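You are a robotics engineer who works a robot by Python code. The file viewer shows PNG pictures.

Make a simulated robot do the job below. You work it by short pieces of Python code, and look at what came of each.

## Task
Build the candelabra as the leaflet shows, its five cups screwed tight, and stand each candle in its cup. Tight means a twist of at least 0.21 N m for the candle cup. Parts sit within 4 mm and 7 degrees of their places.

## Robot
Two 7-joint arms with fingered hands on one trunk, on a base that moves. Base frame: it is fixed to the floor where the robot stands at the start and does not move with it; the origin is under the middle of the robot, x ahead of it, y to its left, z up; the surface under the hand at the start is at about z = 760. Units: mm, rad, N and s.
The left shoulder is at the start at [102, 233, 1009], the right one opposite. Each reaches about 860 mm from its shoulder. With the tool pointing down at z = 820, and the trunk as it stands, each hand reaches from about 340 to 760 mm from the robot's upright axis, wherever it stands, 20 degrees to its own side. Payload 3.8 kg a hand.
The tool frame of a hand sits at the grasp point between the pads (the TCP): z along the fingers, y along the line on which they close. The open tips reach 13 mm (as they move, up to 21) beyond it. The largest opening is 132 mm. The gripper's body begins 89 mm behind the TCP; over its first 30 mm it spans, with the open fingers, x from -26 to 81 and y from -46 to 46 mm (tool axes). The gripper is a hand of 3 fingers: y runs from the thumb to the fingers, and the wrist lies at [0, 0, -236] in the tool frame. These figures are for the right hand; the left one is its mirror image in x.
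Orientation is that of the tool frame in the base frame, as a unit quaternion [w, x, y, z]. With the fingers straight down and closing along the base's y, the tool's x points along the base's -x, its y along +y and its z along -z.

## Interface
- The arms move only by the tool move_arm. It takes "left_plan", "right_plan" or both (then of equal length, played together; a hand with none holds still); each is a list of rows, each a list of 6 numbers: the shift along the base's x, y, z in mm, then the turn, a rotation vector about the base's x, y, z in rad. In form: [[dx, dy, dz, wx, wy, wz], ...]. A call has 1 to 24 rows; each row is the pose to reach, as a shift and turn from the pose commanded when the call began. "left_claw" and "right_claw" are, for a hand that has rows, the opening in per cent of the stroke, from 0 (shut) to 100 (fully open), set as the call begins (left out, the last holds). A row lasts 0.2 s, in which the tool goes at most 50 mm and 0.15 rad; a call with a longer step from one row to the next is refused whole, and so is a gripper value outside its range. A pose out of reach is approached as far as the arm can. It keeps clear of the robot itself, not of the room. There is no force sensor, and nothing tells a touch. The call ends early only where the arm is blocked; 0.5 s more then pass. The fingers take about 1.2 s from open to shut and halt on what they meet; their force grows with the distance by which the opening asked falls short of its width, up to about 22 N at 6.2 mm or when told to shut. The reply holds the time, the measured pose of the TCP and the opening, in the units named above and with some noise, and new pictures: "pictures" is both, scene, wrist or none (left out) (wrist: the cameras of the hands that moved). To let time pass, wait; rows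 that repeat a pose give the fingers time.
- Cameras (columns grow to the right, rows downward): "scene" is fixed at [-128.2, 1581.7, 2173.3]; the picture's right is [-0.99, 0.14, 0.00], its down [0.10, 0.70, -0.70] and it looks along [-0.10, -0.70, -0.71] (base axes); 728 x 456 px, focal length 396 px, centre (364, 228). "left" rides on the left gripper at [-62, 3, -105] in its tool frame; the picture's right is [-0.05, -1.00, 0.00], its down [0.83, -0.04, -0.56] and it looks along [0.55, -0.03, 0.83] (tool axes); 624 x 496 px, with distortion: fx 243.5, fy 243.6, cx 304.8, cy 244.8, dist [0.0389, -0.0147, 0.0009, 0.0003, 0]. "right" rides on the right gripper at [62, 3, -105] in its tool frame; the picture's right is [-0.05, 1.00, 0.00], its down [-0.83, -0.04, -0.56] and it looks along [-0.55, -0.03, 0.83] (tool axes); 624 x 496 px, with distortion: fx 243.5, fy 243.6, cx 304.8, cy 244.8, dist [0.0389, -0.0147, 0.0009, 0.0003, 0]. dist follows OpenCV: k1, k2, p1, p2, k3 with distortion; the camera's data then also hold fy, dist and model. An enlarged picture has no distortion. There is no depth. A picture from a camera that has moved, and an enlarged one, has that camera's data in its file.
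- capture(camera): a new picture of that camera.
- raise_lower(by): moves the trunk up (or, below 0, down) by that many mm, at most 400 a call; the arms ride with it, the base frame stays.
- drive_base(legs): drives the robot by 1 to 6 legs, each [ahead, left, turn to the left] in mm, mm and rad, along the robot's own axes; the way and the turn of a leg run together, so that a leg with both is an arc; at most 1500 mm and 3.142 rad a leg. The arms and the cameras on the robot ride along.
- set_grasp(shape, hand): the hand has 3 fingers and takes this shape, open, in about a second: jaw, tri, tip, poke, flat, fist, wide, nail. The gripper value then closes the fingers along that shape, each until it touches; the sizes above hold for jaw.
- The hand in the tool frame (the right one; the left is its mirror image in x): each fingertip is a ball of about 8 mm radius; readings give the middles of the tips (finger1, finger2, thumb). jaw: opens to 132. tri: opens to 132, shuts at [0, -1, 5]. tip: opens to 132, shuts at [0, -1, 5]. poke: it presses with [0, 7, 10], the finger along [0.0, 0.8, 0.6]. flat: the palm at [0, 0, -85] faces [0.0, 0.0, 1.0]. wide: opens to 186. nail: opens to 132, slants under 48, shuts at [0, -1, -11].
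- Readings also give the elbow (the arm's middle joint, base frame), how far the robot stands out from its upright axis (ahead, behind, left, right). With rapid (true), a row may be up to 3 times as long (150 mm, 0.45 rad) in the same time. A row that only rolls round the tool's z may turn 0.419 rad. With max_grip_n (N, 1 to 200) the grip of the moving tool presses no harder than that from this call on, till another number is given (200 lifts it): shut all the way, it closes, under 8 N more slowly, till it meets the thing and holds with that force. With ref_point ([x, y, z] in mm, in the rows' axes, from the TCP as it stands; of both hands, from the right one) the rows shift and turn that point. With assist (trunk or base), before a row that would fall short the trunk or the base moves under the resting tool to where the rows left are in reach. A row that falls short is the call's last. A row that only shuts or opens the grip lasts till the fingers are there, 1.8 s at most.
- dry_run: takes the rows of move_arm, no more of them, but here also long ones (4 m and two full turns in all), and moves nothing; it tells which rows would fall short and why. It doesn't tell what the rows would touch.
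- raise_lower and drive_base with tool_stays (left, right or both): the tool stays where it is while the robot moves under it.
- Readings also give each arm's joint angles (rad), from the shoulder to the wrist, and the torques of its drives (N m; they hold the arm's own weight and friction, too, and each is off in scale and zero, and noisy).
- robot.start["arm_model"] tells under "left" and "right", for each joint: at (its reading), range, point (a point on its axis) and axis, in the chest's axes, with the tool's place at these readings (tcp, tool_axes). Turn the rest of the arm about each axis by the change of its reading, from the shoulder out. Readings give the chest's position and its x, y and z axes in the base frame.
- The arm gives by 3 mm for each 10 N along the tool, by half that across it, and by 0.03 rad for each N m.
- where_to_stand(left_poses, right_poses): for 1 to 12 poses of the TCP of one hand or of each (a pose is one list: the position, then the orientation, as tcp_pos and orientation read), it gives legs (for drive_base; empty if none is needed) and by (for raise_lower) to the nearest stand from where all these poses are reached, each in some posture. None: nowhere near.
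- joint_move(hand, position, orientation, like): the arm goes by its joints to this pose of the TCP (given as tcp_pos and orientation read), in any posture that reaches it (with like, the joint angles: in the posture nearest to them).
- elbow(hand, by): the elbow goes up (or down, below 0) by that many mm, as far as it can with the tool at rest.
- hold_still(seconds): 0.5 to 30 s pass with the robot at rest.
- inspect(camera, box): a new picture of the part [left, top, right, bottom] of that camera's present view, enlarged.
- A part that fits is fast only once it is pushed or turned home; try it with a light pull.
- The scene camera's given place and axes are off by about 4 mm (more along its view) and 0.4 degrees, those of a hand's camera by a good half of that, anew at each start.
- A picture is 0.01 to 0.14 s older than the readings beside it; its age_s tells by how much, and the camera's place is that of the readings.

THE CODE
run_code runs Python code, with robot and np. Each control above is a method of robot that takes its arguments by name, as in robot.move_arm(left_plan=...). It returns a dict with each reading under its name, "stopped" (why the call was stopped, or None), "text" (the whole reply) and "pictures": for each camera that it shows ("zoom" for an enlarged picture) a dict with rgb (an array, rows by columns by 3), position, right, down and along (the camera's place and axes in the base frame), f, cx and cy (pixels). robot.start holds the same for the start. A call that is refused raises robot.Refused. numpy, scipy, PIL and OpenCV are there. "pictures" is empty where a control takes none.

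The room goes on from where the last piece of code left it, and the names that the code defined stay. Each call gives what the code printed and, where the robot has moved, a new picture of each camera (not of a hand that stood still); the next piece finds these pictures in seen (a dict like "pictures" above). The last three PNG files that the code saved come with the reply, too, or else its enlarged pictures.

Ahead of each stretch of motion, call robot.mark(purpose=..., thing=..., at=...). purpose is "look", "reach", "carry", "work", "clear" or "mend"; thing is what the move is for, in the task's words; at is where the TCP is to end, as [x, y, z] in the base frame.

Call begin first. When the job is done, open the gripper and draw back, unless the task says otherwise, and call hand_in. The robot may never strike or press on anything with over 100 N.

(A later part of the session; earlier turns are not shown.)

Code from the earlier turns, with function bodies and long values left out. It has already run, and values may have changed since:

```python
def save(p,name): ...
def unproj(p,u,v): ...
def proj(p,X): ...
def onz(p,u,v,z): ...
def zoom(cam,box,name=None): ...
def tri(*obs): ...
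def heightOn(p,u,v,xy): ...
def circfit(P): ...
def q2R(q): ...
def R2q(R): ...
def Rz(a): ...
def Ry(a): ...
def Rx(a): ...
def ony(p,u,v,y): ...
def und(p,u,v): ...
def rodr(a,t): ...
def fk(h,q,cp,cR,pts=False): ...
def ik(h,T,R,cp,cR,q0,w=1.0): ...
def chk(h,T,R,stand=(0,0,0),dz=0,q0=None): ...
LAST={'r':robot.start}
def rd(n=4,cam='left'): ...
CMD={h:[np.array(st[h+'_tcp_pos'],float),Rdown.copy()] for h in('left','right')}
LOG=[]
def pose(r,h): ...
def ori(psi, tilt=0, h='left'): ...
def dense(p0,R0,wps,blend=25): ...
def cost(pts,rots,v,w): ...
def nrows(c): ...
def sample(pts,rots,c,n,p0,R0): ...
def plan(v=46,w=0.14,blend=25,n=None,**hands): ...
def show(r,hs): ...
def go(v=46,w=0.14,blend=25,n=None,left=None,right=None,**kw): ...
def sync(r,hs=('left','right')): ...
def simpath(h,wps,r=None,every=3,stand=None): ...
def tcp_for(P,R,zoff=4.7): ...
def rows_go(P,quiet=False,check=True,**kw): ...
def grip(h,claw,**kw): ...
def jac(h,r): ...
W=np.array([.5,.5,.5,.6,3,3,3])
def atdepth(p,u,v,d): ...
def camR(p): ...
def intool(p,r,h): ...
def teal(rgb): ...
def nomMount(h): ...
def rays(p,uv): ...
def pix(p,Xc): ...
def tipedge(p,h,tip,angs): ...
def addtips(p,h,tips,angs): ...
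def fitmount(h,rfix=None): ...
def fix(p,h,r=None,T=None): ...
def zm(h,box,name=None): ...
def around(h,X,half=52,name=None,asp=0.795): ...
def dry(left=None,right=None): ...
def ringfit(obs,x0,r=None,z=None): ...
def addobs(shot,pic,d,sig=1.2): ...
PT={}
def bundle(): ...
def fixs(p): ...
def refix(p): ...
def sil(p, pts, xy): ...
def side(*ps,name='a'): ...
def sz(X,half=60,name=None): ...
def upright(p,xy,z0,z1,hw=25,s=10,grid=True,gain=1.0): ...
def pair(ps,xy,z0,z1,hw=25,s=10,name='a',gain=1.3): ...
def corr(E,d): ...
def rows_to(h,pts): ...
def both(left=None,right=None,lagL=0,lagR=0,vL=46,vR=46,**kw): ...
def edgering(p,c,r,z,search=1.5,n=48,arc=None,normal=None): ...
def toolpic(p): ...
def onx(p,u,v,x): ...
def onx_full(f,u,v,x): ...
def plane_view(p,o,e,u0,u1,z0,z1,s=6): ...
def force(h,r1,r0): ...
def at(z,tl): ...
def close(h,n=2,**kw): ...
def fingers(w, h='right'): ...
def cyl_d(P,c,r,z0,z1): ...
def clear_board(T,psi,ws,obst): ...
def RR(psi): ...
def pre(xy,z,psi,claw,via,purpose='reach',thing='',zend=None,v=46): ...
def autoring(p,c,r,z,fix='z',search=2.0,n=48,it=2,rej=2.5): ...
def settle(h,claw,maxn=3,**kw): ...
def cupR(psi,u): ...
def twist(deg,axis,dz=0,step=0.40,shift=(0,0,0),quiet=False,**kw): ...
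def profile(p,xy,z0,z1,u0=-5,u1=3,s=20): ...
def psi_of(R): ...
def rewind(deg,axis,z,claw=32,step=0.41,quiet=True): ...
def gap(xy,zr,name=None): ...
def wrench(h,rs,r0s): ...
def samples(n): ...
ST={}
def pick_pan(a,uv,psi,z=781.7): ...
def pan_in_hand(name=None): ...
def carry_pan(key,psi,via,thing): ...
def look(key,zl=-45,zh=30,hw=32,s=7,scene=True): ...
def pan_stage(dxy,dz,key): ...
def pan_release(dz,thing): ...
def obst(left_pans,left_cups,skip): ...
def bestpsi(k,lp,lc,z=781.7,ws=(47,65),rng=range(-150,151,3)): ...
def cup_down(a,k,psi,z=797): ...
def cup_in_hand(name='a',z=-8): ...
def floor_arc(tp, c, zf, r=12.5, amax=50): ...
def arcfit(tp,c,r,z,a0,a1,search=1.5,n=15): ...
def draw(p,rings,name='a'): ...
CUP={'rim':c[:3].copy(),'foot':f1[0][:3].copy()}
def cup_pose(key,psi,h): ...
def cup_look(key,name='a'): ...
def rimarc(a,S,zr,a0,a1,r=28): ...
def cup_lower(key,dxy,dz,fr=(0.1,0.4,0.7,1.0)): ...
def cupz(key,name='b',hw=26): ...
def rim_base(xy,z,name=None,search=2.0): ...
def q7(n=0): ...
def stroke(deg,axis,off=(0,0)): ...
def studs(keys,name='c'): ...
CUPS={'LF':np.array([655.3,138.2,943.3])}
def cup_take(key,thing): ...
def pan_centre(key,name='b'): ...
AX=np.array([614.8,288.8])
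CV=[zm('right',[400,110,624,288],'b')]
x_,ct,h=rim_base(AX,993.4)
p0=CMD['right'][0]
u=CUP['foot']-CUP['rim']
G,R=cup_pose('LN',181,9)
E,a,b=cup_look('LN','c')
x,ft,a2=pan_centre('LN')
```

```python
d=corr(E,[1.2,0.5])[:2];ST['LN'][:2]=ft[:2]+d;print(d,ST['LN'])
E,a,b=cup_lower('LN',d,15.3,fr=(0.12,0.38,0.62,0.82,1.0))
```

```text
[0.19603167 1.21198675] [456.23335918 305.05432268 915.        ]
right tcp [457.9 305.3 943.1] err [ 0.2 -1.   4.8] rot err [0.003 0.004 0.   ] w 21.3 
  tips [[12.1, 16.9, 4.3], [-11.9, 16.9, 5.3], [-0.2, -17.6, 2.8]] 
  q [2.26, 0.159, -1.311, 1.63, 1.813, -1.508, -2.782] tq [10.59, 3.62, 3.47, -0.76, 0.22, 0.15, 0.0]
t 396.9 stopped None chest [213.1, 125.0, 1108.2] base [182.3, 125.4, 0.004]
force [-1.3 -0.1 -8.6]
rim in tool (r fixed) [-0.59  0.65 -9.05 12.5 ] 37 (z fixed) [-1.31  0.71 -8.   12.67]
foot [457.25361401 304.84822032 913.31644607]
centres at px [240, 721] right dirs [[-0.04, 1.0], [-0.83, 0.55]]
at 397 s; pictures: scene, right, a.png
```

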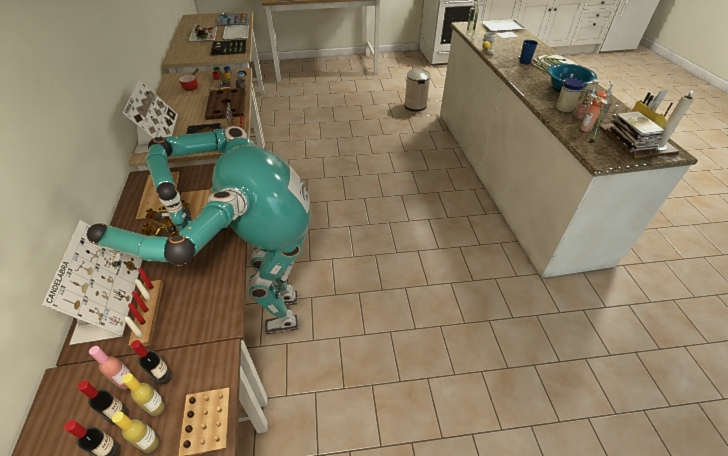

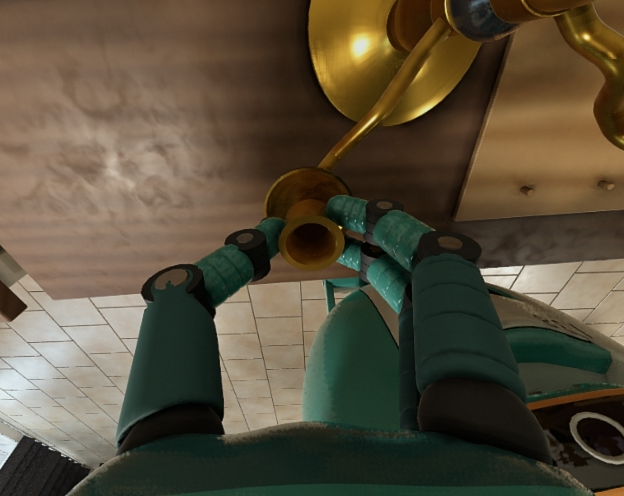

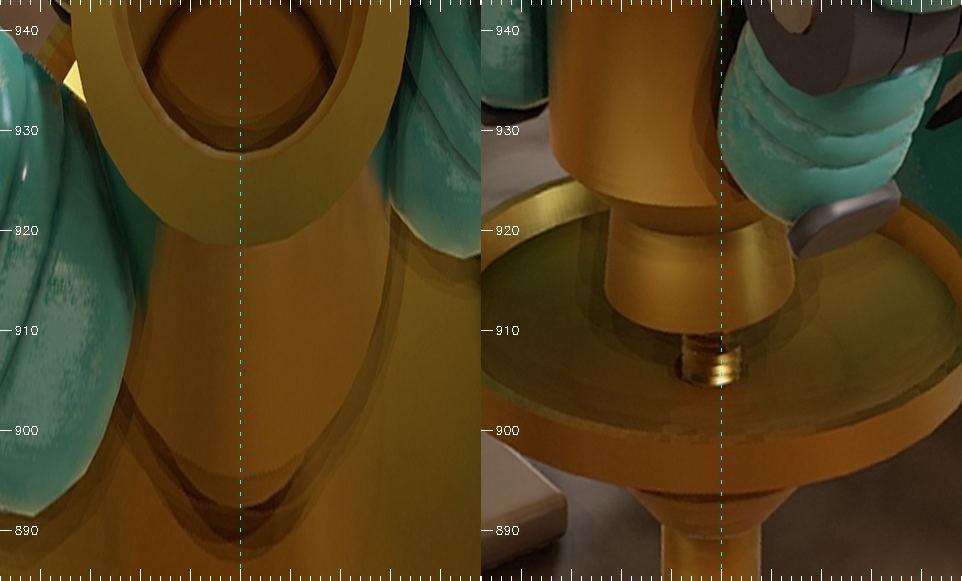

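```python
robot.mark(purpose='mend',thing='last cup',at=[456.5,305.5,939.0])
tq=LAST['r'];r=go(right=[(CMD['right'][0]+[-0.5,0.3,7.5],None)],v=6);print(force('right',r,tq))
cc,h,tp=cup_in_hand(None)
h=zm('right',[270,190,340,246]);tp2=toolpic(h);print(arcfit(tp2,CUP['foot'][:2],9.3,CUP['foot'][2],-35,35)[:2],CUP)
E,a,b=cup_look('LN','c');x,ft,a2=pan_centre('LN')
```

```text
right tcp [457.8 305.1 946.3] err [ 0.6 -1.5  0.5] rot err [0.001 0.004 0.003] w 20.7 
  tips [[12.3, 17.7, 4.5], [-11.9, 16.9, 5.3], [0.0, -18.9, 4.0]] 
  q [2.265, 0.159, -1.304, 1.63, 1.819, -1.515, -2.779] tq [14.26, 6.32, 6.03, -1.71, 0.23, -0.09, -0.06]
t 397.8 stopped None chest [213.7, 125.1, 1107.9] base [182.3, 125.4, 0.004]
[ 0.7 -0.8 11.5]
rim in tool (r fixed) [-1.08  0.67 -7.57 12.5 ] 38 (z fixed) [-0.81  0.67 -8.   12.45]
(array([-0.17,  0.21, 29.6 ,  9.3 ]), 0.4) {'rim': array([-0.64,  1.11, -7.4 ]), 'foot': array([ 0.04,  0.43, 29.6 ])}
centres at px [240, 721] right dirs [[-0.05, 1.0], [-0.83, 0.55]]
pan [456.98335918 305.30432268 914.4         28.        ] foot [456.12 305.23 916.36] pan-foot [0.86 0.07] lateral 0.03 dir [-0.05  1.  ]
at 398 s; pictures: scene, c.png, b.png
```

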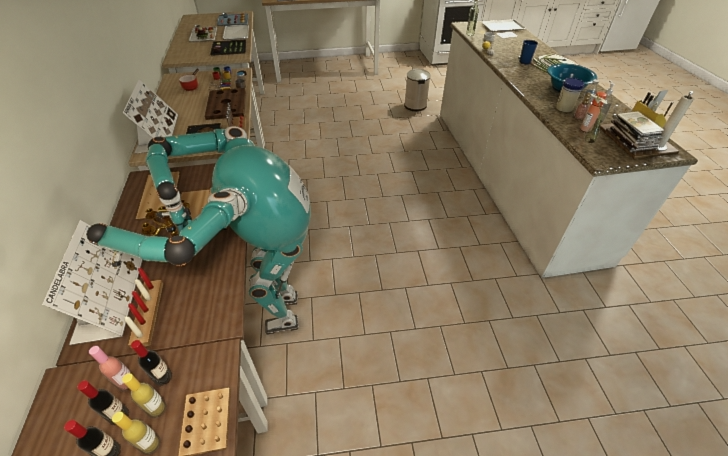

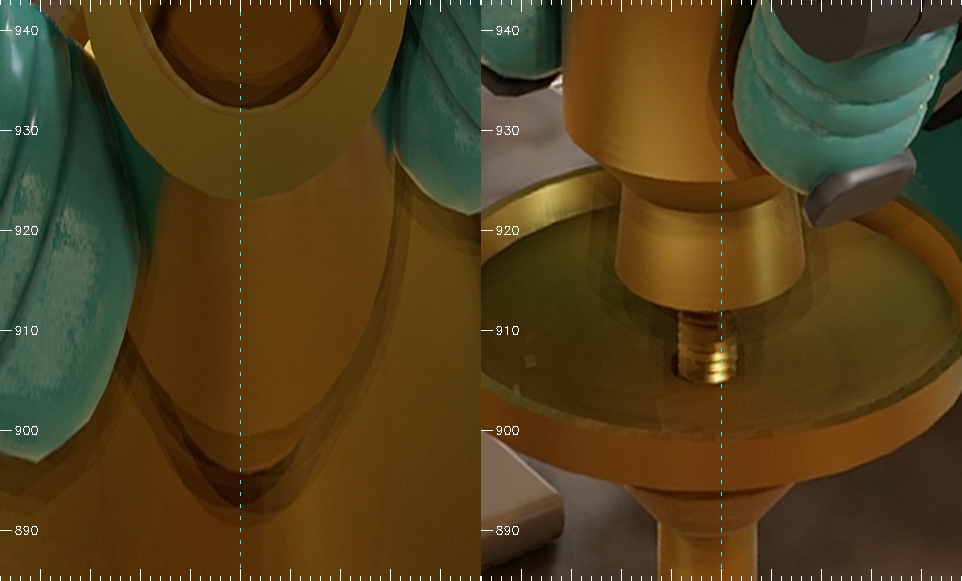

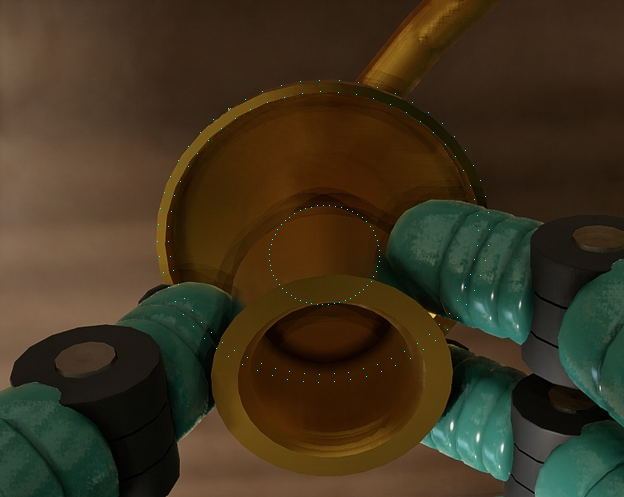

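```python
CUP['foot']=np.array([-0.17,0.21,29.6]);CUP['rim']=np.array([-0.9,0.67,-7.4])
ST['LN'][:2]=[457.0,305.3]
E,a,b=cup_lower('LN',[-0.2,0.2],4.2,fr=(0.33,0.66,1.0))
```

```text
right tcp [458.1 306.5 942.6] err [ 1.1 -0.3  1. ] rot err [0.001 0.004 0.001] w 20.1 
  tips [[12.3, 17.7, 4.5], [-11.9, 16.9, 5.3], [0.0, -18.9, 4.0]] 
  q [2.258, 0.157, -1.309, 1.632, 1.813, -1.511, -2.777] tq [13.15, 6.23, 6.07, -1.02, 0.08, 0.08, 0.0]
t 398.7 stopped None chest [213.8, 125.1, 1108.0] base [182.3, 125.4, 0.004]
force [ 0.1  0.8 -2.1]
rim in tool (r fixed) [-1.26  0.63 -7.23 12.5 ] 39 (z fixed) [-0.74  0.63 -8.   12.4 ]
foot [456.49655947 304.75206389 912.66420204]
centres at px [240, 721] right dirs [[-0.04, 1.0], [-0.84, 0.55]]
at 399 s; pictures: scene, right, a.png
```

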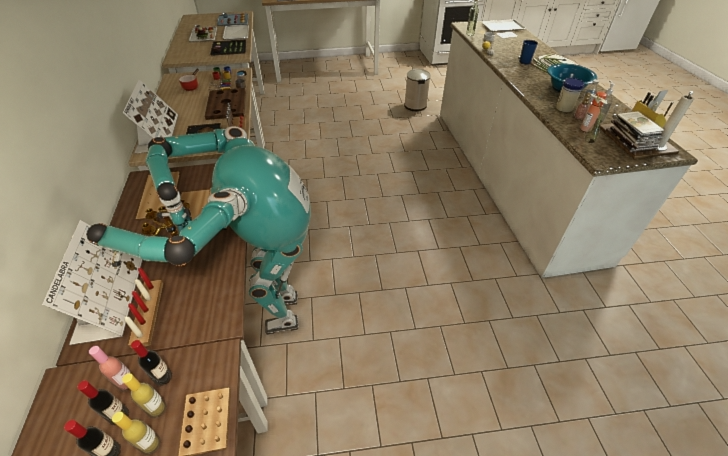

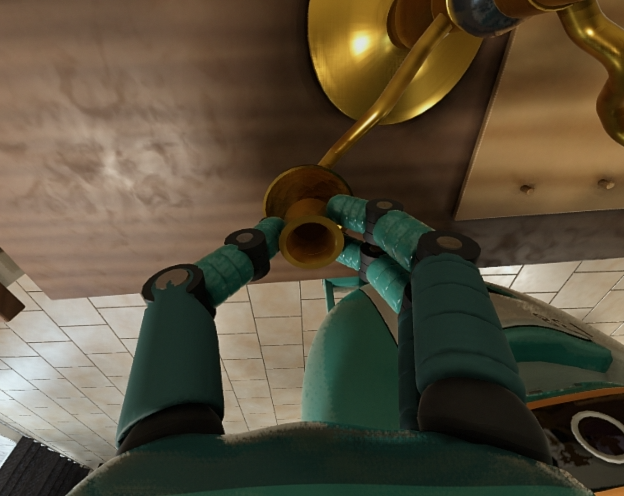

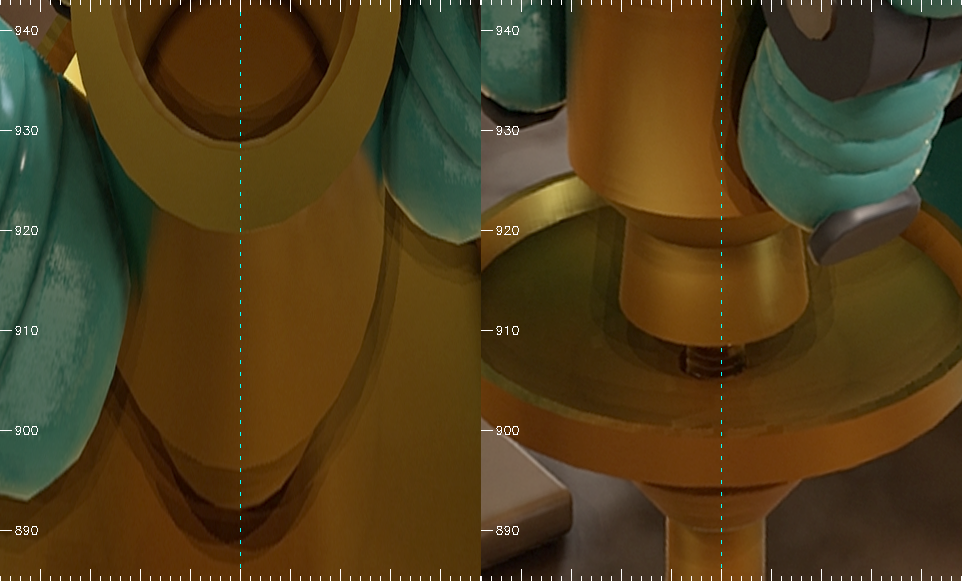

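```python
robot.mark(purpose='work',thing='last cup',at=[457.0,305.3,934.0])
E,a,b=cup_lower('LN',[0,0],3.2,fr=(0.5,1.0))
```

```text
right tcp [456.9 307.  938.3] err [-0.1  0.2 -0.1] rot err [0.001 0.004 0.003] w 20.0 
  tips [[12.3, 17.7, 4.5], [-11.9, 16.9, 5.3], [0.0, -18.9, 4.0]] 
  q [2.253, 0.155, -1.314, 1.635, 1.806, -1.506, -2.775] tq [13.18, 6.31, 5.5, -1.21, -0.31, 0.14, 0.02]
t 399.5 stopped None chest [213.6, 125.0, 1108.0] base [182.3, 125.4, 0.004]
force [ 1.4  0.8 -1.5]
rim in tool (r fixed) [-2.02  0.67 -6.38 12.5 ] 40 (z fixed) [-0.93  0.68 -8.   12.3 ]
foot [454.85929786 306.23309704 908.65831995]
centres at px [240, 721] right dirs [[-0.06, 1.0], [-0.84, 0.55]]
at 400 s; pictures: scene, right, a.png
```

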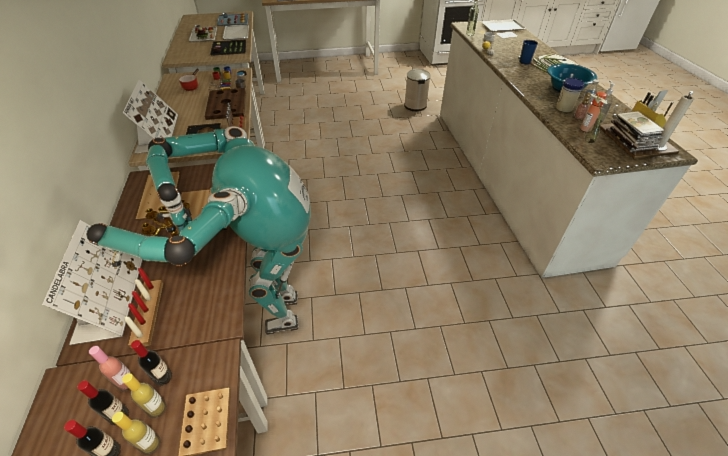

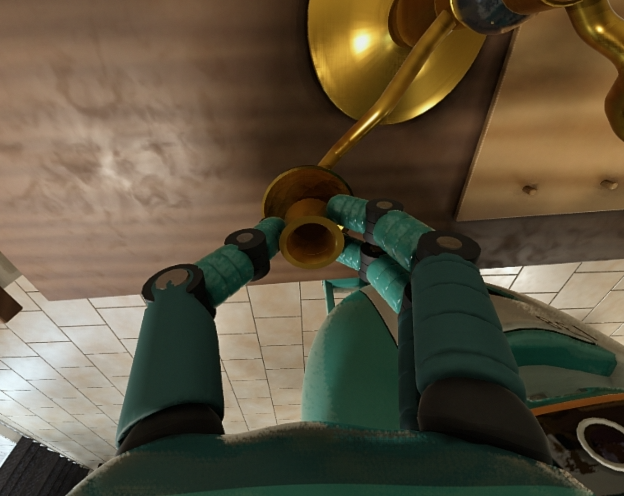

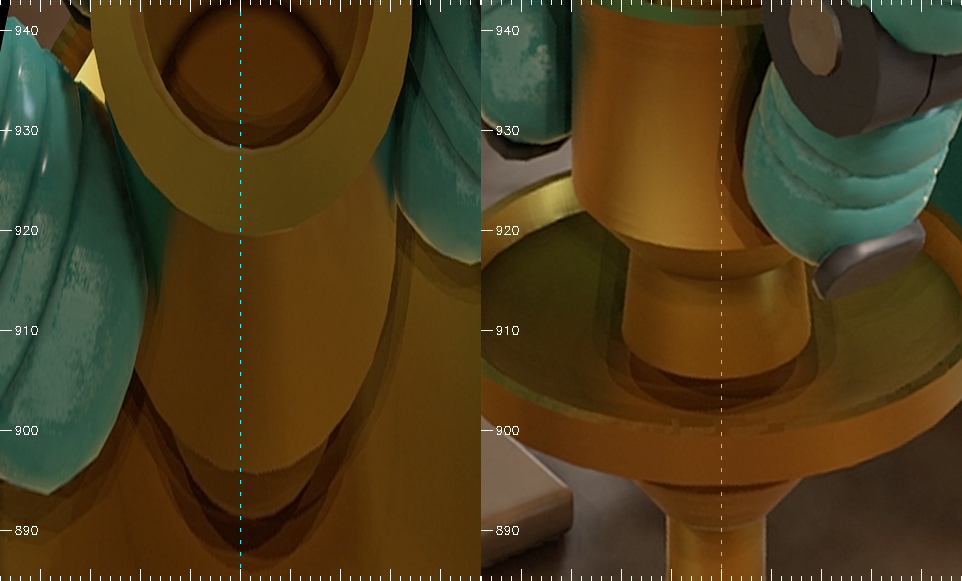

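```python
AX=np.array([456.6,305.4]);ST['LN'][:2]=AX
b0=cupz('LN')
ax=(CMD['right'][0]+CMD['right'][1]@CUP['foot'])[:2];print(ax)
sh=np.r_[(AX-ax)*0.5,-0.4];ax=ax+sh[:2]
r=twist(-326,ax,dz=-1.0,shift=sh);b1=cupz('LN')
r=grip('right',32);x_a,ct,h=rim_base(AX,945.5)
r=rewind(326,AX,936.0,quiet=False);x_b,ct,h=rim_base(AX,945.5,'a');b2=cupz('LN')
save(np.hstack([upright(x,ST['LN'][:2],890,955,26,9,gain=1.3)[0] for x in (b0,b1,b2)]),'b.png')
```

```text
[456.33373637 306.01592989]
right tcp [456.8 306.5 936.4] err [ 0.2 -0.2 -0.6] rot err [-0.003  0.005 -0.005] w 20.0 
  tips [[12.3, 17.4, 5.5], [-11.9, 16.9, 5.3], [0.0, -18.9, 4.0]] 
  q [2.702, 0.162, -1.744, 1.63, 2.297, -1.063, 2.686] tq [12.14, 9.3, 3.43, -5.01, -0.4, 0.25, 0.03]
t 403.0 stopped None chest [212.5, 124.8, 1109.9] base [182.3, 125.4, 0.004]
right tcp [458.3 306.3 937.3] err [ 1.7 -0.4  0.3] rot err [-0.005  0.005 -0.003] w 42.5 
  tips [[12.0, 29.7, 5.4], [-11.7, 30.1, 5.1], [-0.5, -30.0, 4.1]] 
  q [2.7, 0.161, -1.744, 1.628, 2.293, -1.065, 2.683] tq [11.48, 8.55, 3.43, -3.35, 0.08, -0.02, 0.0]
t 404.1 stopped None chest [212.7, 125.1, 1109.9] base [182.3, 125.4, 0.004]
rim base [456.14 305.3  945.5   12.48] 43 [456.34 305.42 945.5   16.11] 47 in tool [-1.98  0.86 -8.37]
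right tcp [458.  306.7 936. ] err [1.4 0.  0. ] rot err [-0.004  0.006  0.001] w 42.4 
  tips [[12.0, 29.7, 5.4], [-11.7, 30.1, 5.1], [-0.5, -30.0, 4.1]] 
  q [2.178, 0.138, -1.255, 1.655, 1.719, -1.573, -2.744] tq [13.29, 4.87, 6.37, -0.82, -0.02, 0.09, -0.02]
t 407.3 stopped None chest [212.9, 125.1, 1109.7] base [182.3, 125.4, 0.004]
rim base [456.41 306.42 945.5   12.38] 40 [456.7 306.3 945.5  16.1] 47 in tool [-0.76  0.27 -9.66]
at 407 s; pictures: scene, right, a.png, b.png
```

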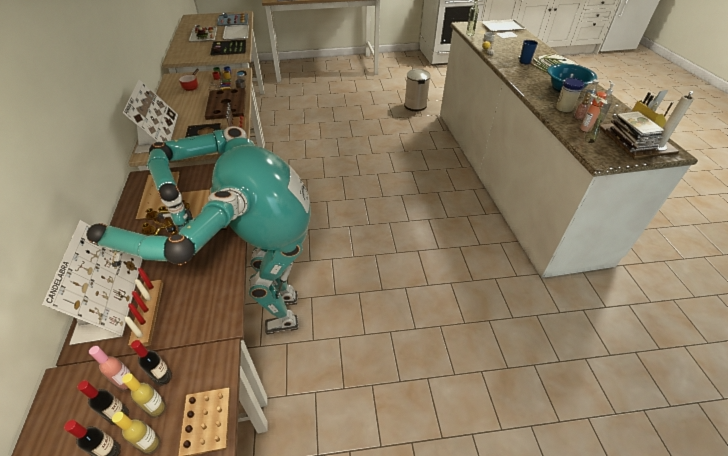

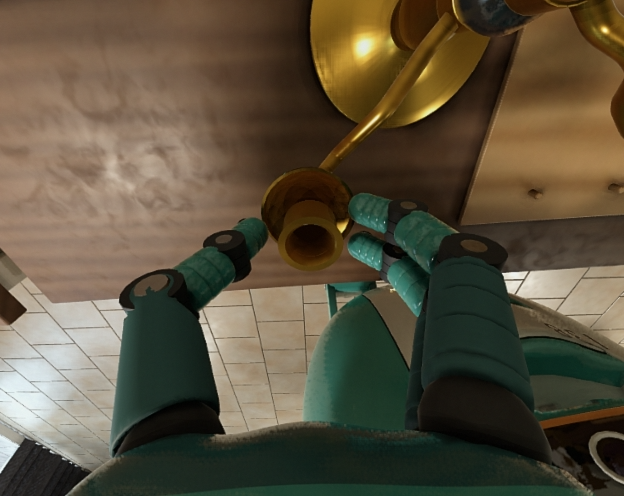

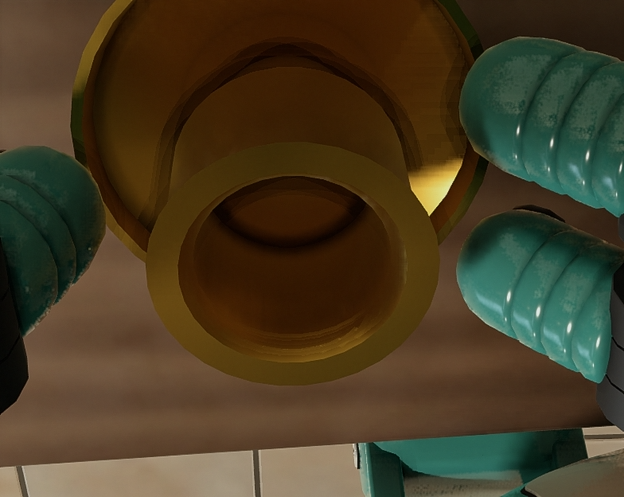

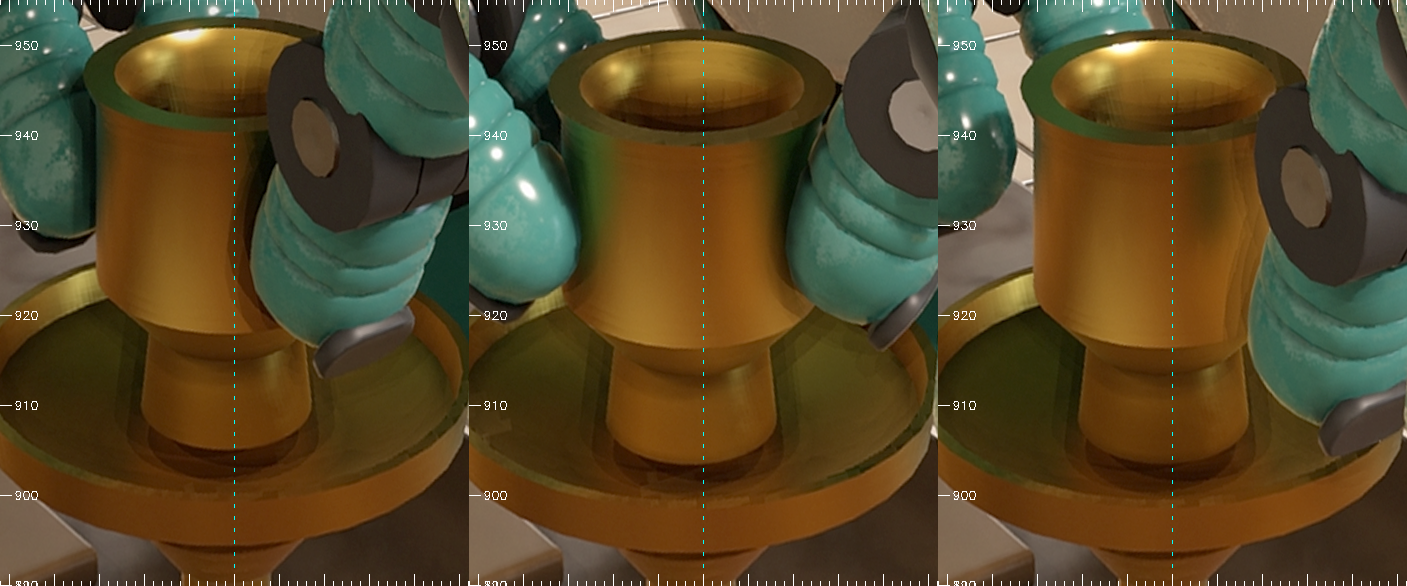

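```python
AX=np.array([455.9,305.7])
r=stroke(-326,AX)
r=grip('right',32);r=rewind(326,AX,935.2);rim_base(AX,944.6)
r=stroke(-326,AX);print('q7 torque',r['right_joint torques'][6])
b3=cupz('LN')
if r['right_joint torques'][6]<0.15:
    r=grip('right',32);r=rewind(326,AX,934.3);rim_base(AX,943.7)
    r=stroke(-165,AX,off=(0.5,0));v=q7(1);print('q7',v,np.mean(v))
b4=cupz('LN')
save(np.hstack([upright(x,ST['LN'][:2],890,955,26,9,gain=1.3)[0] for x in (b2,b3,b4)]),'b.png')
```

```text
right tcp [456.8 305.4 935.7] err [ 0.2 -1.3 -0.3] rot err [-0.006  0.008 -0.005] w 20.5 
  tips [[11.9, 18.3, 4.6], [-12.2, 17.8, 5.0], [-0.3, -18.5, 3.7]] 
  q [2.178, 0.138, -1.255, 1.655, 1.719, -1.569, -2.738] tq [13.67, 5.43, 5.89, -0.9, 0.19, -0.35, -0.03]
t 408.8 stopped None chest [212.8, 125.3, 1109.7] base [182.3, 125.5, 0.005]
right tcp [455.8 306.8 935.9] err [0.6 0.  0.8] rot err [-0.002 -0.001  0.003] w 20.3 
  tips [[12.5, 17.7, 4.1], [-12.4, 17.1, 4.5], [-0.3, -18.5, 3.7]] 
  q [2.695, 0.176, -1.742, 1.665, 2.264, -1.026, 2.709] tq [11.83, 9.54, 5.06, -4.21, 0.14, 0.21, -0.05]
t 412.8 stopped None chest [212.3, 124.4, 1109.7] base [182.3, 125.4, 0.004]
right tcp [455.6 307.1 936.4] err [0.4 0.3 1.3] rot err [-0.002 -0.001  0.003] w 43.1 
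  tips [[12.2, 29.3, 4.7], [-11.9, 28.7, 5.3], [0.4, -30.0, 4.9]] 
  q [2.695, 0.176, -1.74, 1.665, 2.264, -1.026, 2.709] tq [11.18, 9.37, 3.73, -3.2, 0.01, 0.09, -0.02]
t 414.6 stopped None chest [212.1, 124.5, 1109.7] base [182.3, 125.4, 0.004]
rim base [455.57 306.55 944.6   12.36] 38 [455.85 306.41 944.6   16.11] 48 in tool [ 0.23  1.06 -9.06]
right tcp [454.6 307.2 935.4] err [-1.3  0.2  0.2] rot err [-0.008  0.002 -0.003] w 22.2 
  tips [[12.2, 19.6, 4.4], [-12.2, 19.8, 3.9], [0.9, -17.7, 4.2]] 
  q [2.166, 0.131, -1.255, 1.655, 1.705, -1.574, -2.738] tq [13.17, 5.67, 6.14, -0.86, 0.27, -0.33, -0.05]
t 419.5 stopped None chest [212.8, 125.6, 1112.9] base [182.3, 125.5, 0.005]
right tcp [454.4 307.3 933.6] err [-0.8  0.5 -0.7] rot err [-0.006  0.    -0.006] w 21.9 
  tips [[11.5, 19.0, 4.8], [-12.1, 17.4, 4.1], [-0.2, -16.6, 3.5]] 
  q [2.676, 0.175, -1.726, 1.662, 2.241, -1.044, 2.73] tq [12.24, 9.48, 3.05, -4.31, -0.29, -0.35, 0.0]
t 423.0 stopped None chest [212.4, 124.3, 1109.9] base [182.3, 125.5, 0.005]
q7 torque 0.0
right tcp [454.8 306.9 934.1] err [-0.4  0.1 -0.2] rot err [-0.006 -0.002 -0.001] w 41.4 
  tips [[12.0, 29.0, 5.2], [-12.2, 28.5, 4.7], [-0.6, -29.4, 4.2]] 
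  q [2.676, 0.175, -1.724, 1.662, 2.239, -1.045, 2.726] tq [11.68, 8.93, 4.19, -3.33, 0.1, 0.04, 0.01]
t 424.2 stopped None chest [212.5, 124.2, 1109.9] base [182.3, 125.4, 0.004]
rim base [456.26 304.89 943.7   12.41] 39 [456.55 304.78 943.7   16.15] 47 in tool [-0.26  0.8  -9.12]
right tcp [456.6 305.2 934.9] err [ 0.7 -1.8  0.6] rot err [-0.     0.002 -0.005] w 21.2 
  tips [[11.2, 18.9, 4.9], [-12.2, 17.7, 4.9], [0.0, -20.0, 4.1]] 
  q [2.159, 0.133, -1.258, 1.658, 1.703, -1.567, -2.737] tq [13.05, 4.63, 6.03, -1.05, 0.05, 0.02, -0.06]
t 428.9 stopped None chest [212.5, 124.7, 1112.4] base [182.3, 125.4, 0.004]
right tcp [458.1 304.4 932.7] err [ 1.4 -0.2 -1.1] rot err [ 0.002  0.002 -0.002] w 20.3 
  tips [[11.4, 18.0, 3.9], [-11.8, 16.8, 5.6], [-0.6, -18.1, 4.5]] 
  q [2.316, 0.187, -1.403, 1.677, 1.847, -1.388, 0.108] tq [13.19, 6.28, 7.54, -1.61, 0.61, 0.42, 0.25]
t 431.0 stopped None chest [214.5, 125.0, 1111.8] base [182.3, 125.5, 0.005]
q7 [0.25, 0.24] 0.245
at 432 s; pictures: scene, right, b.png
```

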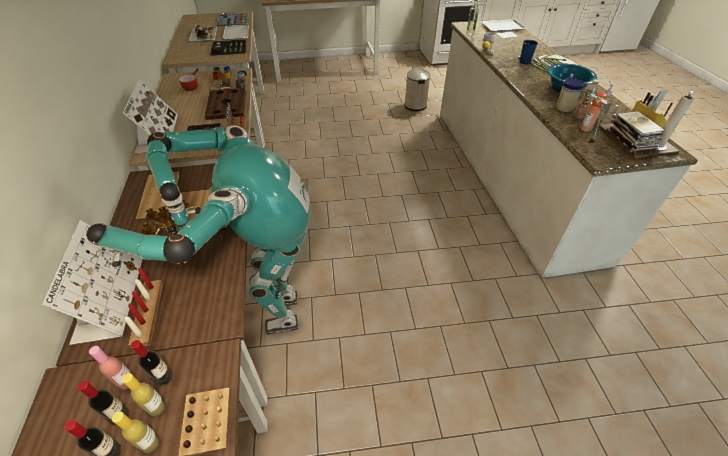

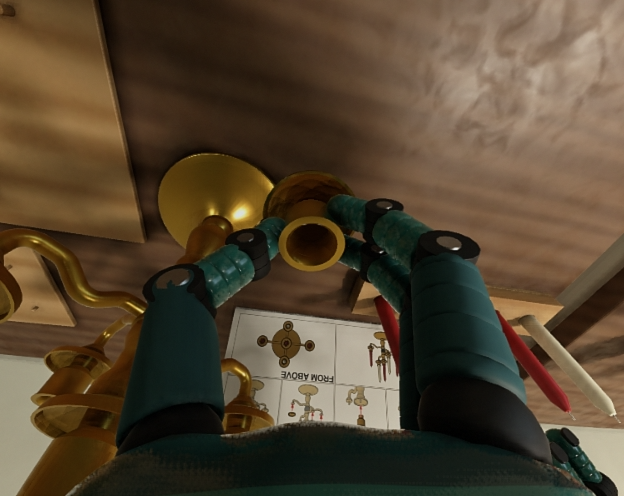

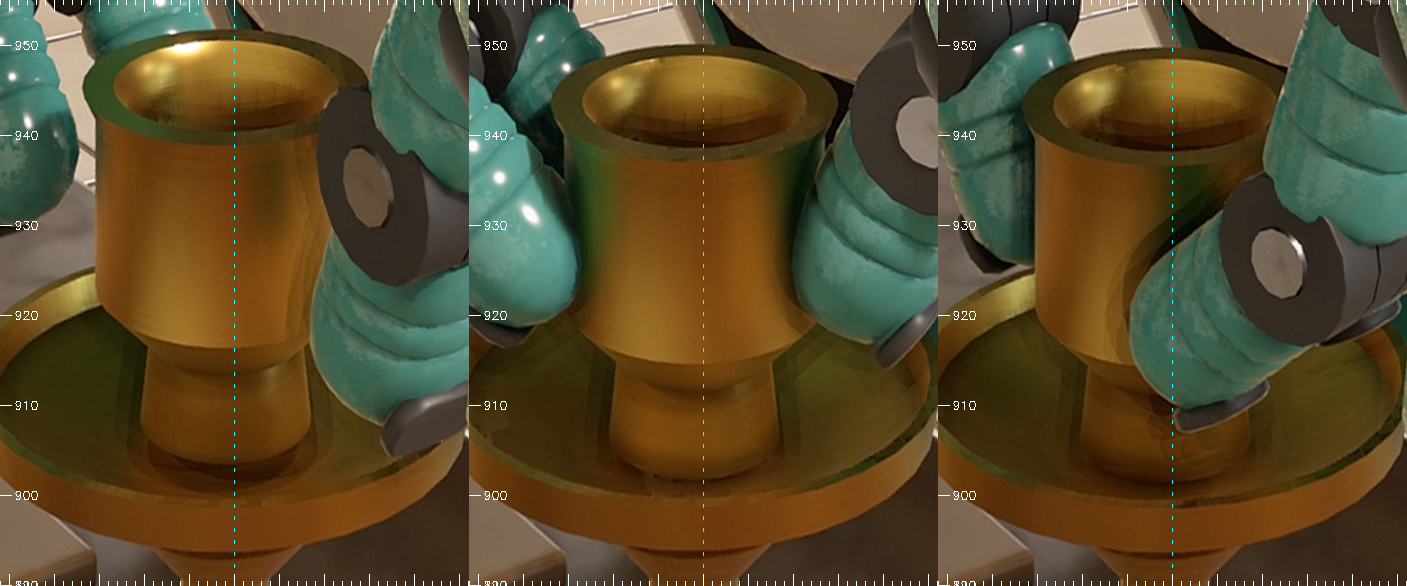

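```python
r=twist(-28,AX,dz=0,step=0.17);v=q7(2);print('q7',v,np.mean(v))
```

```text
right tcp [456.5 301.9 932.2] err [ 0.4 -2.4 -1.6] rot err [-0.001 -0.006  0.005] w 20.6 
  tips [[11.4, 18.0, 3.9], [-12.3, 18.1, 5.0], [-0.6, -18.1, 4.5]] 
  q [2.367, 0.19, -1.445, 1.681, 1.887, -1.34, 0.581] tq [14.06, 6.21, 6.97, -2.01, 0.78, 0.64, 0.35]
t 432.5 stopped None chest [214.5, 125.0, 1111.3] base [182.3, 125.4, 0.004]
q7 [0.35, 0.37, 0.33] 0.35000000000000003
at 433 s; pictures: scene, right
```

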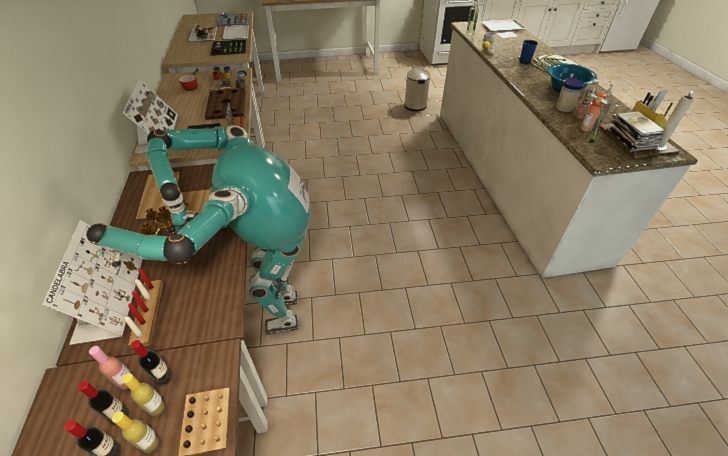

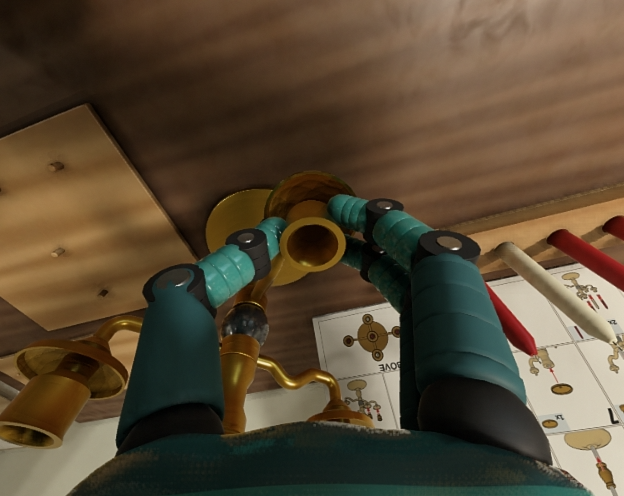

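```python
robot.mark(purpose='clear',thing='last cup',at=[456.0,305.0,975.0])
r=grip('right',33);x_,ct,h=rim_base([456.3,305],943.3,'a');CUPS['LN']=x_[:3].copy()
for x in LOG:
    p=x['right_tcp_pos']
    if 1000<p[2]<1022 and np.hypot(p[0]-555,p[1]-221)<10:
        print(x['time_s'],p,x['right_width'],'q7',x['right_joint angles'][6],'tq',x['right_joint torques'][3:],x['right_fingertips'])
```

```text
right tcp [456.  302.2 932.7] err [-0.1 -2.1 -1.1] rot err [-0.    -0.004 -0.003] w 42.9 
  tips [[11.9, 28.5, 5.4], [-12.5, 29.2, 4.2], [0.0, -30.7, 4.7]] 
  q [2.367, 0.19, -1.445, 1.679, 1.89, -1.34, 0.588] tq [12.5, 6.5, 5.76, -2.25, 0.08, 0.01, -0.05]
t 434.6 stopped None chest [214.2, 125.0, 1111.4] base [182.3, 125.4, 0.004]
rim base [456.61 303.28 943.3   12.53] 42 [456.54 303.28 943.3   16.11] 46 in tool [-0.89  0.99 -9.91]
121.6 [557.8, 225.8, 1012.8] 46.5 q7 0.147 tq [-3.22, 0.01, 0.05, -0.08] [[12.4, 31.0, 5.5], [-12.0, 29.9, 5.4], [-0.3, -33.2, 3.9]]
122.7 [558.1, 222.6, 1002.4] 46.5 q7 0.15 tq [-3.17, 0.08, -0.02, 0.05] [[12.4, 31.0, 5.5], [-12.0, 29.9, 5.4], [-0.3, -33.2, 3.9]]
137.6 [558.1, 225.3, 1018.5] 22.0 q7 -2.726 tq [-2.11, 0.04, 0.04, 0.03] [[11.7, 17.4, 4.8], [-11.4, 19.3, 5.2], [-0.2, -18.4, 3.3]]
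138.3 [558.4, 225.2, 1014.8] 22.0 q7 -2.726 tq [-2.64, -0.13, 0.27, -0.11] [[11.7, 17.4, 4.8], [-11.4, 19.3, 5.2], [0.2, -17.8, 3.3]]
138.8 [558.4, 225.2, 1014.6] 22.0 q7 -2.724 tq [-2.07, -0.17, 0.28, 0.03] [[11.7, 17.4, 4.8], [-11.4, 19.3, 5.2], [0.2, -17.8, 3.3]]
140.7 [555.6, 220.7, 1013.4] 22.5 q7 -0.058 tq [-3.1, 0.41, 1.23, 0.09] [[11.7, 17.4, 4.8], [-12.4, 17.7, 4.5], [-0.2, -18.8, 2.4]]
142.7 [556.5, 226.1, 1013.6] 22.5 q7 2.747 tq [-5.11, -0.5, -0.04, 0.01] [[11.7, 17.4, 4.8], [-12.4, 17.7, 4.5], [-0.5, -18.0, 2.7]]
144.0 [558.4, 225.3, 1013.0] 42.5 q7 2.744 tq [-4.11, 0.02, 0.0, 0.03] [[12.3, 29.3, 5.3], [-12.2, 29.8, 4.9], [-0.4, -29.7, 3.5]]
147.6 [557.4, 225.6, 1013.6] 42.9 q7 -2.719 tq [-0.7, -0.01, 0.06, 0.03] [[12.3, 29.3, 5.3], [-12.2, 29.8, 4.9], [-0.4, -29.7, 3.5]]
149.2 [556.5, 226.0, 1010.9] 21.7 q7 -2.719 tq [-0.96, 0.04, -0.07, 0.02] [[11.9, 17.6, 4.5], [-12.0, 17.7, 4.5], [-0.2, -18.0, 3.2]]
151.3 [555.7, 221.5, 1011.1] 21.1 q7 0.099 tq [-3.11, -0.57, -0.08, -0.02] [[11.9, 17.6, 4.5], [-12.0, 17.7, 4.5], [-0.2, -18.0, 3.2]]
153.3 [555.9, 225.5, 1010.7] 21.0 q7 2.758 tq [-5.07, -0.54, -0.04, 0.03] [[11.9, 17.6, 4.5], [-12.0, 17.7, 4.5], [-0.2, -18.1, 3.9]]
154.4 [556.5, 225.0, 1012.7] 41.7 q7 2.759 tq [-3.86, 0.08, 0.01, 0.02] [[12.1, 29.2, 5.3], [-12.4, 29.4, 5.4], [-0.2, -30.3, 4.7]]
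157.8 [556.3, 225.4, 1011.0] 42.0 q7 -2.721 tq [-0.42, 0.08, -0.13, -0.06] [[12.1, 29.2, 5.3], [-12.4, 29.4, 5.4], [-0.2, -30.3, 4.7]]
159.1 [555.9, 225.3, 1010.7] 20.9 q7 -2.716 tq [-0.42, -0.09, 0.02, -0.03] [[12.7, 18.4, 5.2], [-11.6, 17.6, 4.9], [-0.1, -19.1, 4.0]]
160.8 [558.7, 223.0, 1010.9] 21.2 q7 -1.319 tq [-2.21, -0.22, 0.05, -0.05] [[12.7, 18.4, 5.2], [-11.6, 17.6, 4.9], [-0.5, -17.9, 3.3]]
162.1 [557.2, 222.9, 1010.1] 20.7 q7 0.087 tq [-3.34, -0.54, 0.19, -0.03] [[12.6, 16.4, 5.5], [-12.1, 17.5, 5.1], [-0.5, -18.4, 4.5]]
163.2 [555.2, 222.9, 1009.4] 20.7 q7 1.449 tq [-3.72, -0.36, 0.54, 0.07] [[12.6, 16.4, 5.5], [-12.1, 17.5, 5.1], [0.5, -19.1, 4.0]]
164.5 [555.9, 225.4, 1009.2] 20.7 q7 2.744 tq [-5.02, -0.53, 0.01, -0.01] [[12.6, 16.4, 5.5], [-11.5, 18.3, 5.3], [0.3, -18.3, 4.2]]
166.2 [556.0, 225.3, 1009.1] 41.2 q7 2.744 tq [-3.7, 0.04, 0.05, 0.05] [[11.6, 28.7, 5.8], [-11.5, 29.0, 6.5], [0.7, -29.7, 4.0]]
169.5 [556.8, 225.0, 1009.1] 41.3 q7 -2.721 tq [-1.26, -0.02, -0.11, -0.02] [[11.6, 28.7, 5.8], [-11.5, 29.0, 6.5], [0.7, -29.7, 4.0]]
171.0 [556.6, 225.0, 1008.6] 20.0 q7 -2.716 tq [-1.59, -0.04, 0.04, -0.03] [[11.6, 18.3, 5.5], [-12.3, 18.0, 5.1], [-0.1, -18.8, 4.1]]
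172.3 [558.6, 224.0, 1008.5] 20.1 q7 -1.306 tq [-1.78, 0.13, 0.05, 0.03] [[11.6, 18.3, 5.5], [-12.3, 18.0, 5.1], [-0.1, -18.8, 4.1]]
173.5 [557.4, 221.8, 1007.8] 20.1 q7 0.084 tq [-2.7, -0.32, -0.18, 0.1] [[11.9, 16.9, 4.4], [-12.3, 18.0, 5.1], [-0.1, -18.8, 4.1]]
174.8 [555.7, 223.2, 1010.6] 20.1 q7 1.454 tq [-3.15, 0.14, -0.26, 0.21] [[11.9, 16.9, 4.4], [-12.1, 16.8, 5.0], [-0.1, -18.8, 4.1]]
176.3 [559.4, 224.0, 1007.0] 19.0 q7 2.731 tq [-2.13, 1.81, -0.3, 0.27] [[11.4, 12.6, 4.5], [-11.2, 20.1, 5.9], [-0.3, -18.2, 4.2]]
181.2 [556.5, 222.9, 1009.7] 44.0 q7 2.74 tq [-3.75, 0.04, -0.02, -0.09] [[12.3, 30.5, 4.7], [-12.2, 28.7, 4.4], [0.5, -30.2, 5.4]]
at 435 s; pictures: scene, right, a.png
```

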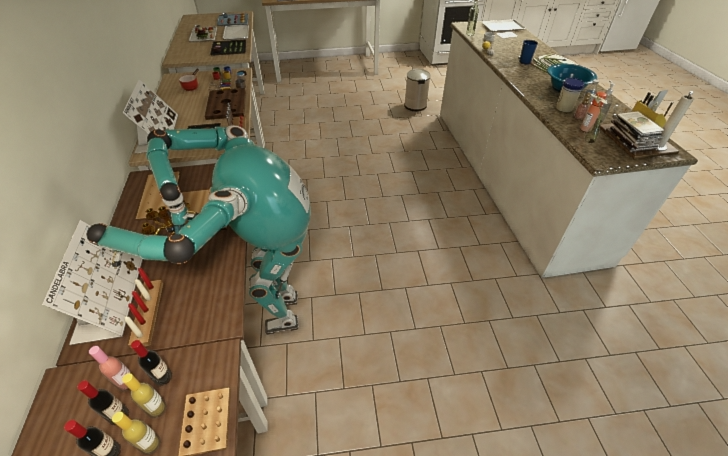

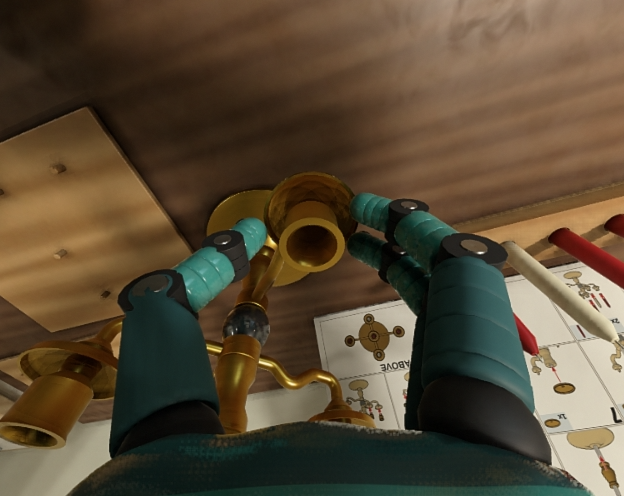

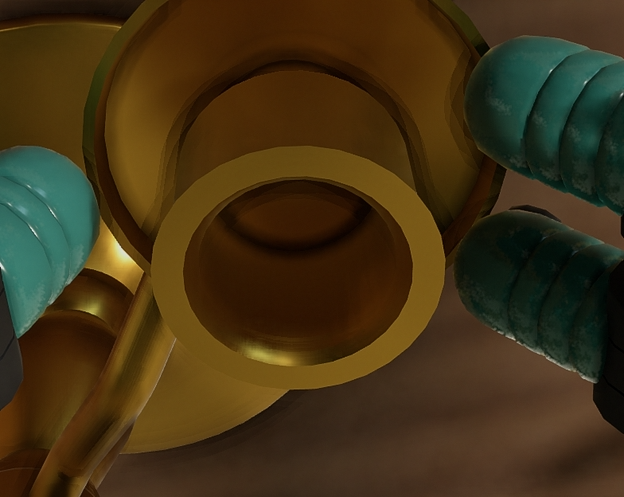

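```python
SS=[]
for n_,v_ in list(globals().items()):
    if isinstance(v_,list) and v_ and all(isinstance(t,dict) and 'time_s' in t for t in v_) and n_ not in('LOG','SS'):
        ts=[t['time_s'] for t in v_];print(n_,ts[0],ts[-1],len(ts))
        SS+=[t for t in v_ if 176<t['time_s']<180.6]
x0=[x for x in LOG if abs(x['time_s']-176.3)<0.06][0];x1=[x for x in LOG if abs(x['time_s']-181.2)<0.06][0]
S_=[x0]+[t for t in SS if t is not x0]
print([t['right_joint torques'][6] for t in S_])
dt=np.mean([t['right_joint torques'] for t in S_],0)-np.array(x1['right_joint torques']);J=jac('right',x0)
F=np.linalg.lstsq(J[:3].T*W[:,None],dt*W,rcond=None)[0];Rt=pose(x0,'right')[1];Ft=Rt.T@F
free=[x['right_joint torques'][6] for x in LOG if x['right_width']>40 and abs(pose(x,'right')[1][2,2]+1)<0.01]
print('force on cup, tool axes',Ft.round(1),'q7 zero',np.mean(free).round(3),len(free))
print('twist about the cup axis',np.mean([t['right_joint torques'][6] for t in S_])-np.mean(free)-(-0.005*Ft[1]+0.0003*Ft[0]))
```

```text
fr 181.2 182.2 3
free 144.0 166.2 3
held 176.3 179.8 7
[0.27, 0.32, 0.35, 0.32, 0.27, 0.3, 0.25]
force on cup, tool axes [-6.7 -2.4 -3. ] q7 zero -0.007 114
twist about the cup axis 0.29385093013455804
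at 435 s; pictures: none, as the robot has not moved
```

```python
cr=zm('right',[460,200,624,400],'a')
cs=sz([630,560,850],55,'b')
print(tri((CV[0],331,305),(CV[1],461,16)))
print(cr['rgb'].shape,cs['rgb'].shape)
```

```text
(array([628. , 456.2, 917.4]), [0.0, 0.0])
(497, 624, 3) (456, 728, 3)
at 435 s; pictures: a.png, b.png
```

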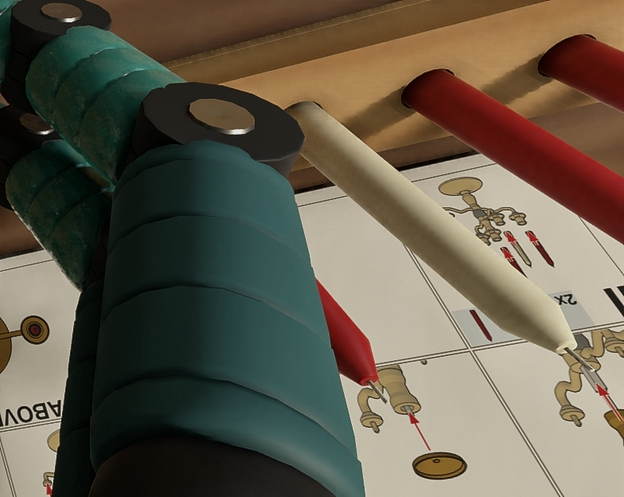

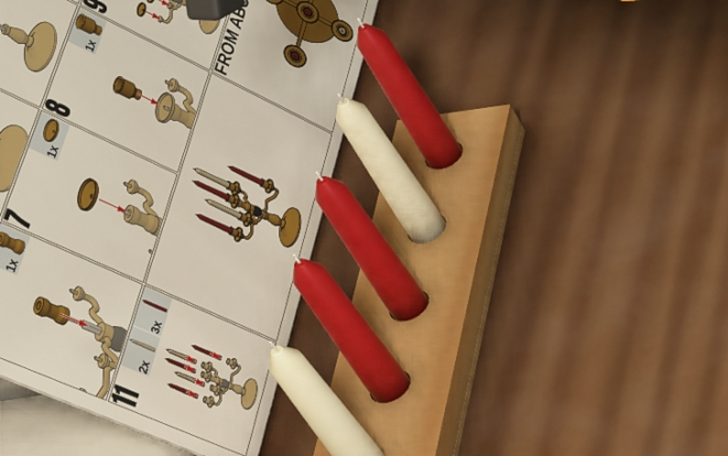

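```python
print('tip1',tri((CV[0],331,305),(CV[1],461,16),(cr,371,380)),tri((CV[0],331,305),(cr,371,380),(cs,364,27)))
print('tip2',tri((CV[0],531,311),(cr,566,349)),tri((CV[0],531,311),(cr,566,349),(cs,343,99)))
print('wick1',tri((CV[0],353,319),(cr,385,401)),'wick2',tri((CV[0],558,324),(cr,591,369)))
print('hole3',tri((CV[0],377,174),(cr,429,91)),tri((CV[0],377,174),(cr,429,91),(cs,408,304)))
print('hole4',tri((CV[0],507,177),(cr,567,56)),tri((CV[0],507,177),(cr,567,56),(cs,390,385)))
print('hole1',tri((CV[0],119,168),(cs,443,153)),'hole2',tri((CV[0],247,171),(cs,426,227)))
for uv in [(364,27),(343,99),(323,179),(299,262),(276,348)]: print(onz(cs,*uv,916).round(1))
# leaflet: corners of the finished-picture cell
print('leaf',tri((cr,470,349),(cs,146,285)),tri((cr,326,187),(cs,285,345)),tri((CV[1],492,379),(cs,213,70)),tri((CV[1],65,419),(cs,332,132)))
cs2=sz([730,560,900],110,'b')
```

```text
tip1 (array([627.5, 455.2, 918.6]), [0.2, 0.1, 0.1]) (array([629.8, 457.1, 917.1]), [1.6, 0.5, 1.2])
tip2 (array([624.4, 511.9, 919.2]), [0.4, 0.4]) (array([626.7, 514.1, 918.1]), [1.6, 0.6, 1.6])
wick1 (array([627.3, 454.5, 926.5]), [0.6, 0.6]) wick2 (array([624.5, 512.4, 926.5]), [0.4, 0.4])
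hole3 (array([621.6, 569.1, 790.2]), [0.3, 0.3]) (array([624. , 572.3, 787.5]), [1.7, 0.6, 1.6])
hole4 (array([618.6, 628.1, 788.8]), [1.0, 1.0]) (array([620.3, 630.3, 787.4]), [1.6, 1.4, 1.8])
hole1 (array([630.2, 456.5, 787.6]), [1.5, 1.5]) hole2 (array([627.2, 514.4, 787.2]), [1.6, 1.6])
[631.8 456.1 916. ]
[629.8 511.9 916. ]
[625.8 571.  916. ]
[623.7 628.9 916. ]
[620.6 685.9 916. ]
leaf (array([751.6, 580. , 845.2]), [0.3, 0.3]) (array([715.8, 565.8, 751.4]), [1.8, 1.8]) (array([719.9, 465.5, 897.7]), [4.6, 4.6]) (array([716.1, 416.1, 771.1]), [1.1, 1.1])
Traceback (most recent call last):
  File "code174", line 10, in <module>
    cs2=sz([730,560,900],110,'b')
  File "code46", line 3, in sz
    u,v=proj(fixs(sc),X);return fixs(zoom('scene',[u-half,v-half*.626,u+half,v+half*.626],name))
                                     ~~~~^^^^^^^^^^^^^^^^^^^^^^^^^^^^^^^^^^^^^^^^^^^^^^^^^^^^^^
  File "code4", line 3, in zoom
    p=robot.inspect(camera=cam,box=[int(round(b)) for b in box])['pictures']['zoom']
      ~~~~~~~~~~~~~^^^^^^^^^^^^^^^^^^^^^^^^^^^^^^^^^^^^^^^^^^^^^
Refused: -3 is not a number from 0 to 728
at 435 s; pictures: none, as the robot has not moved
```

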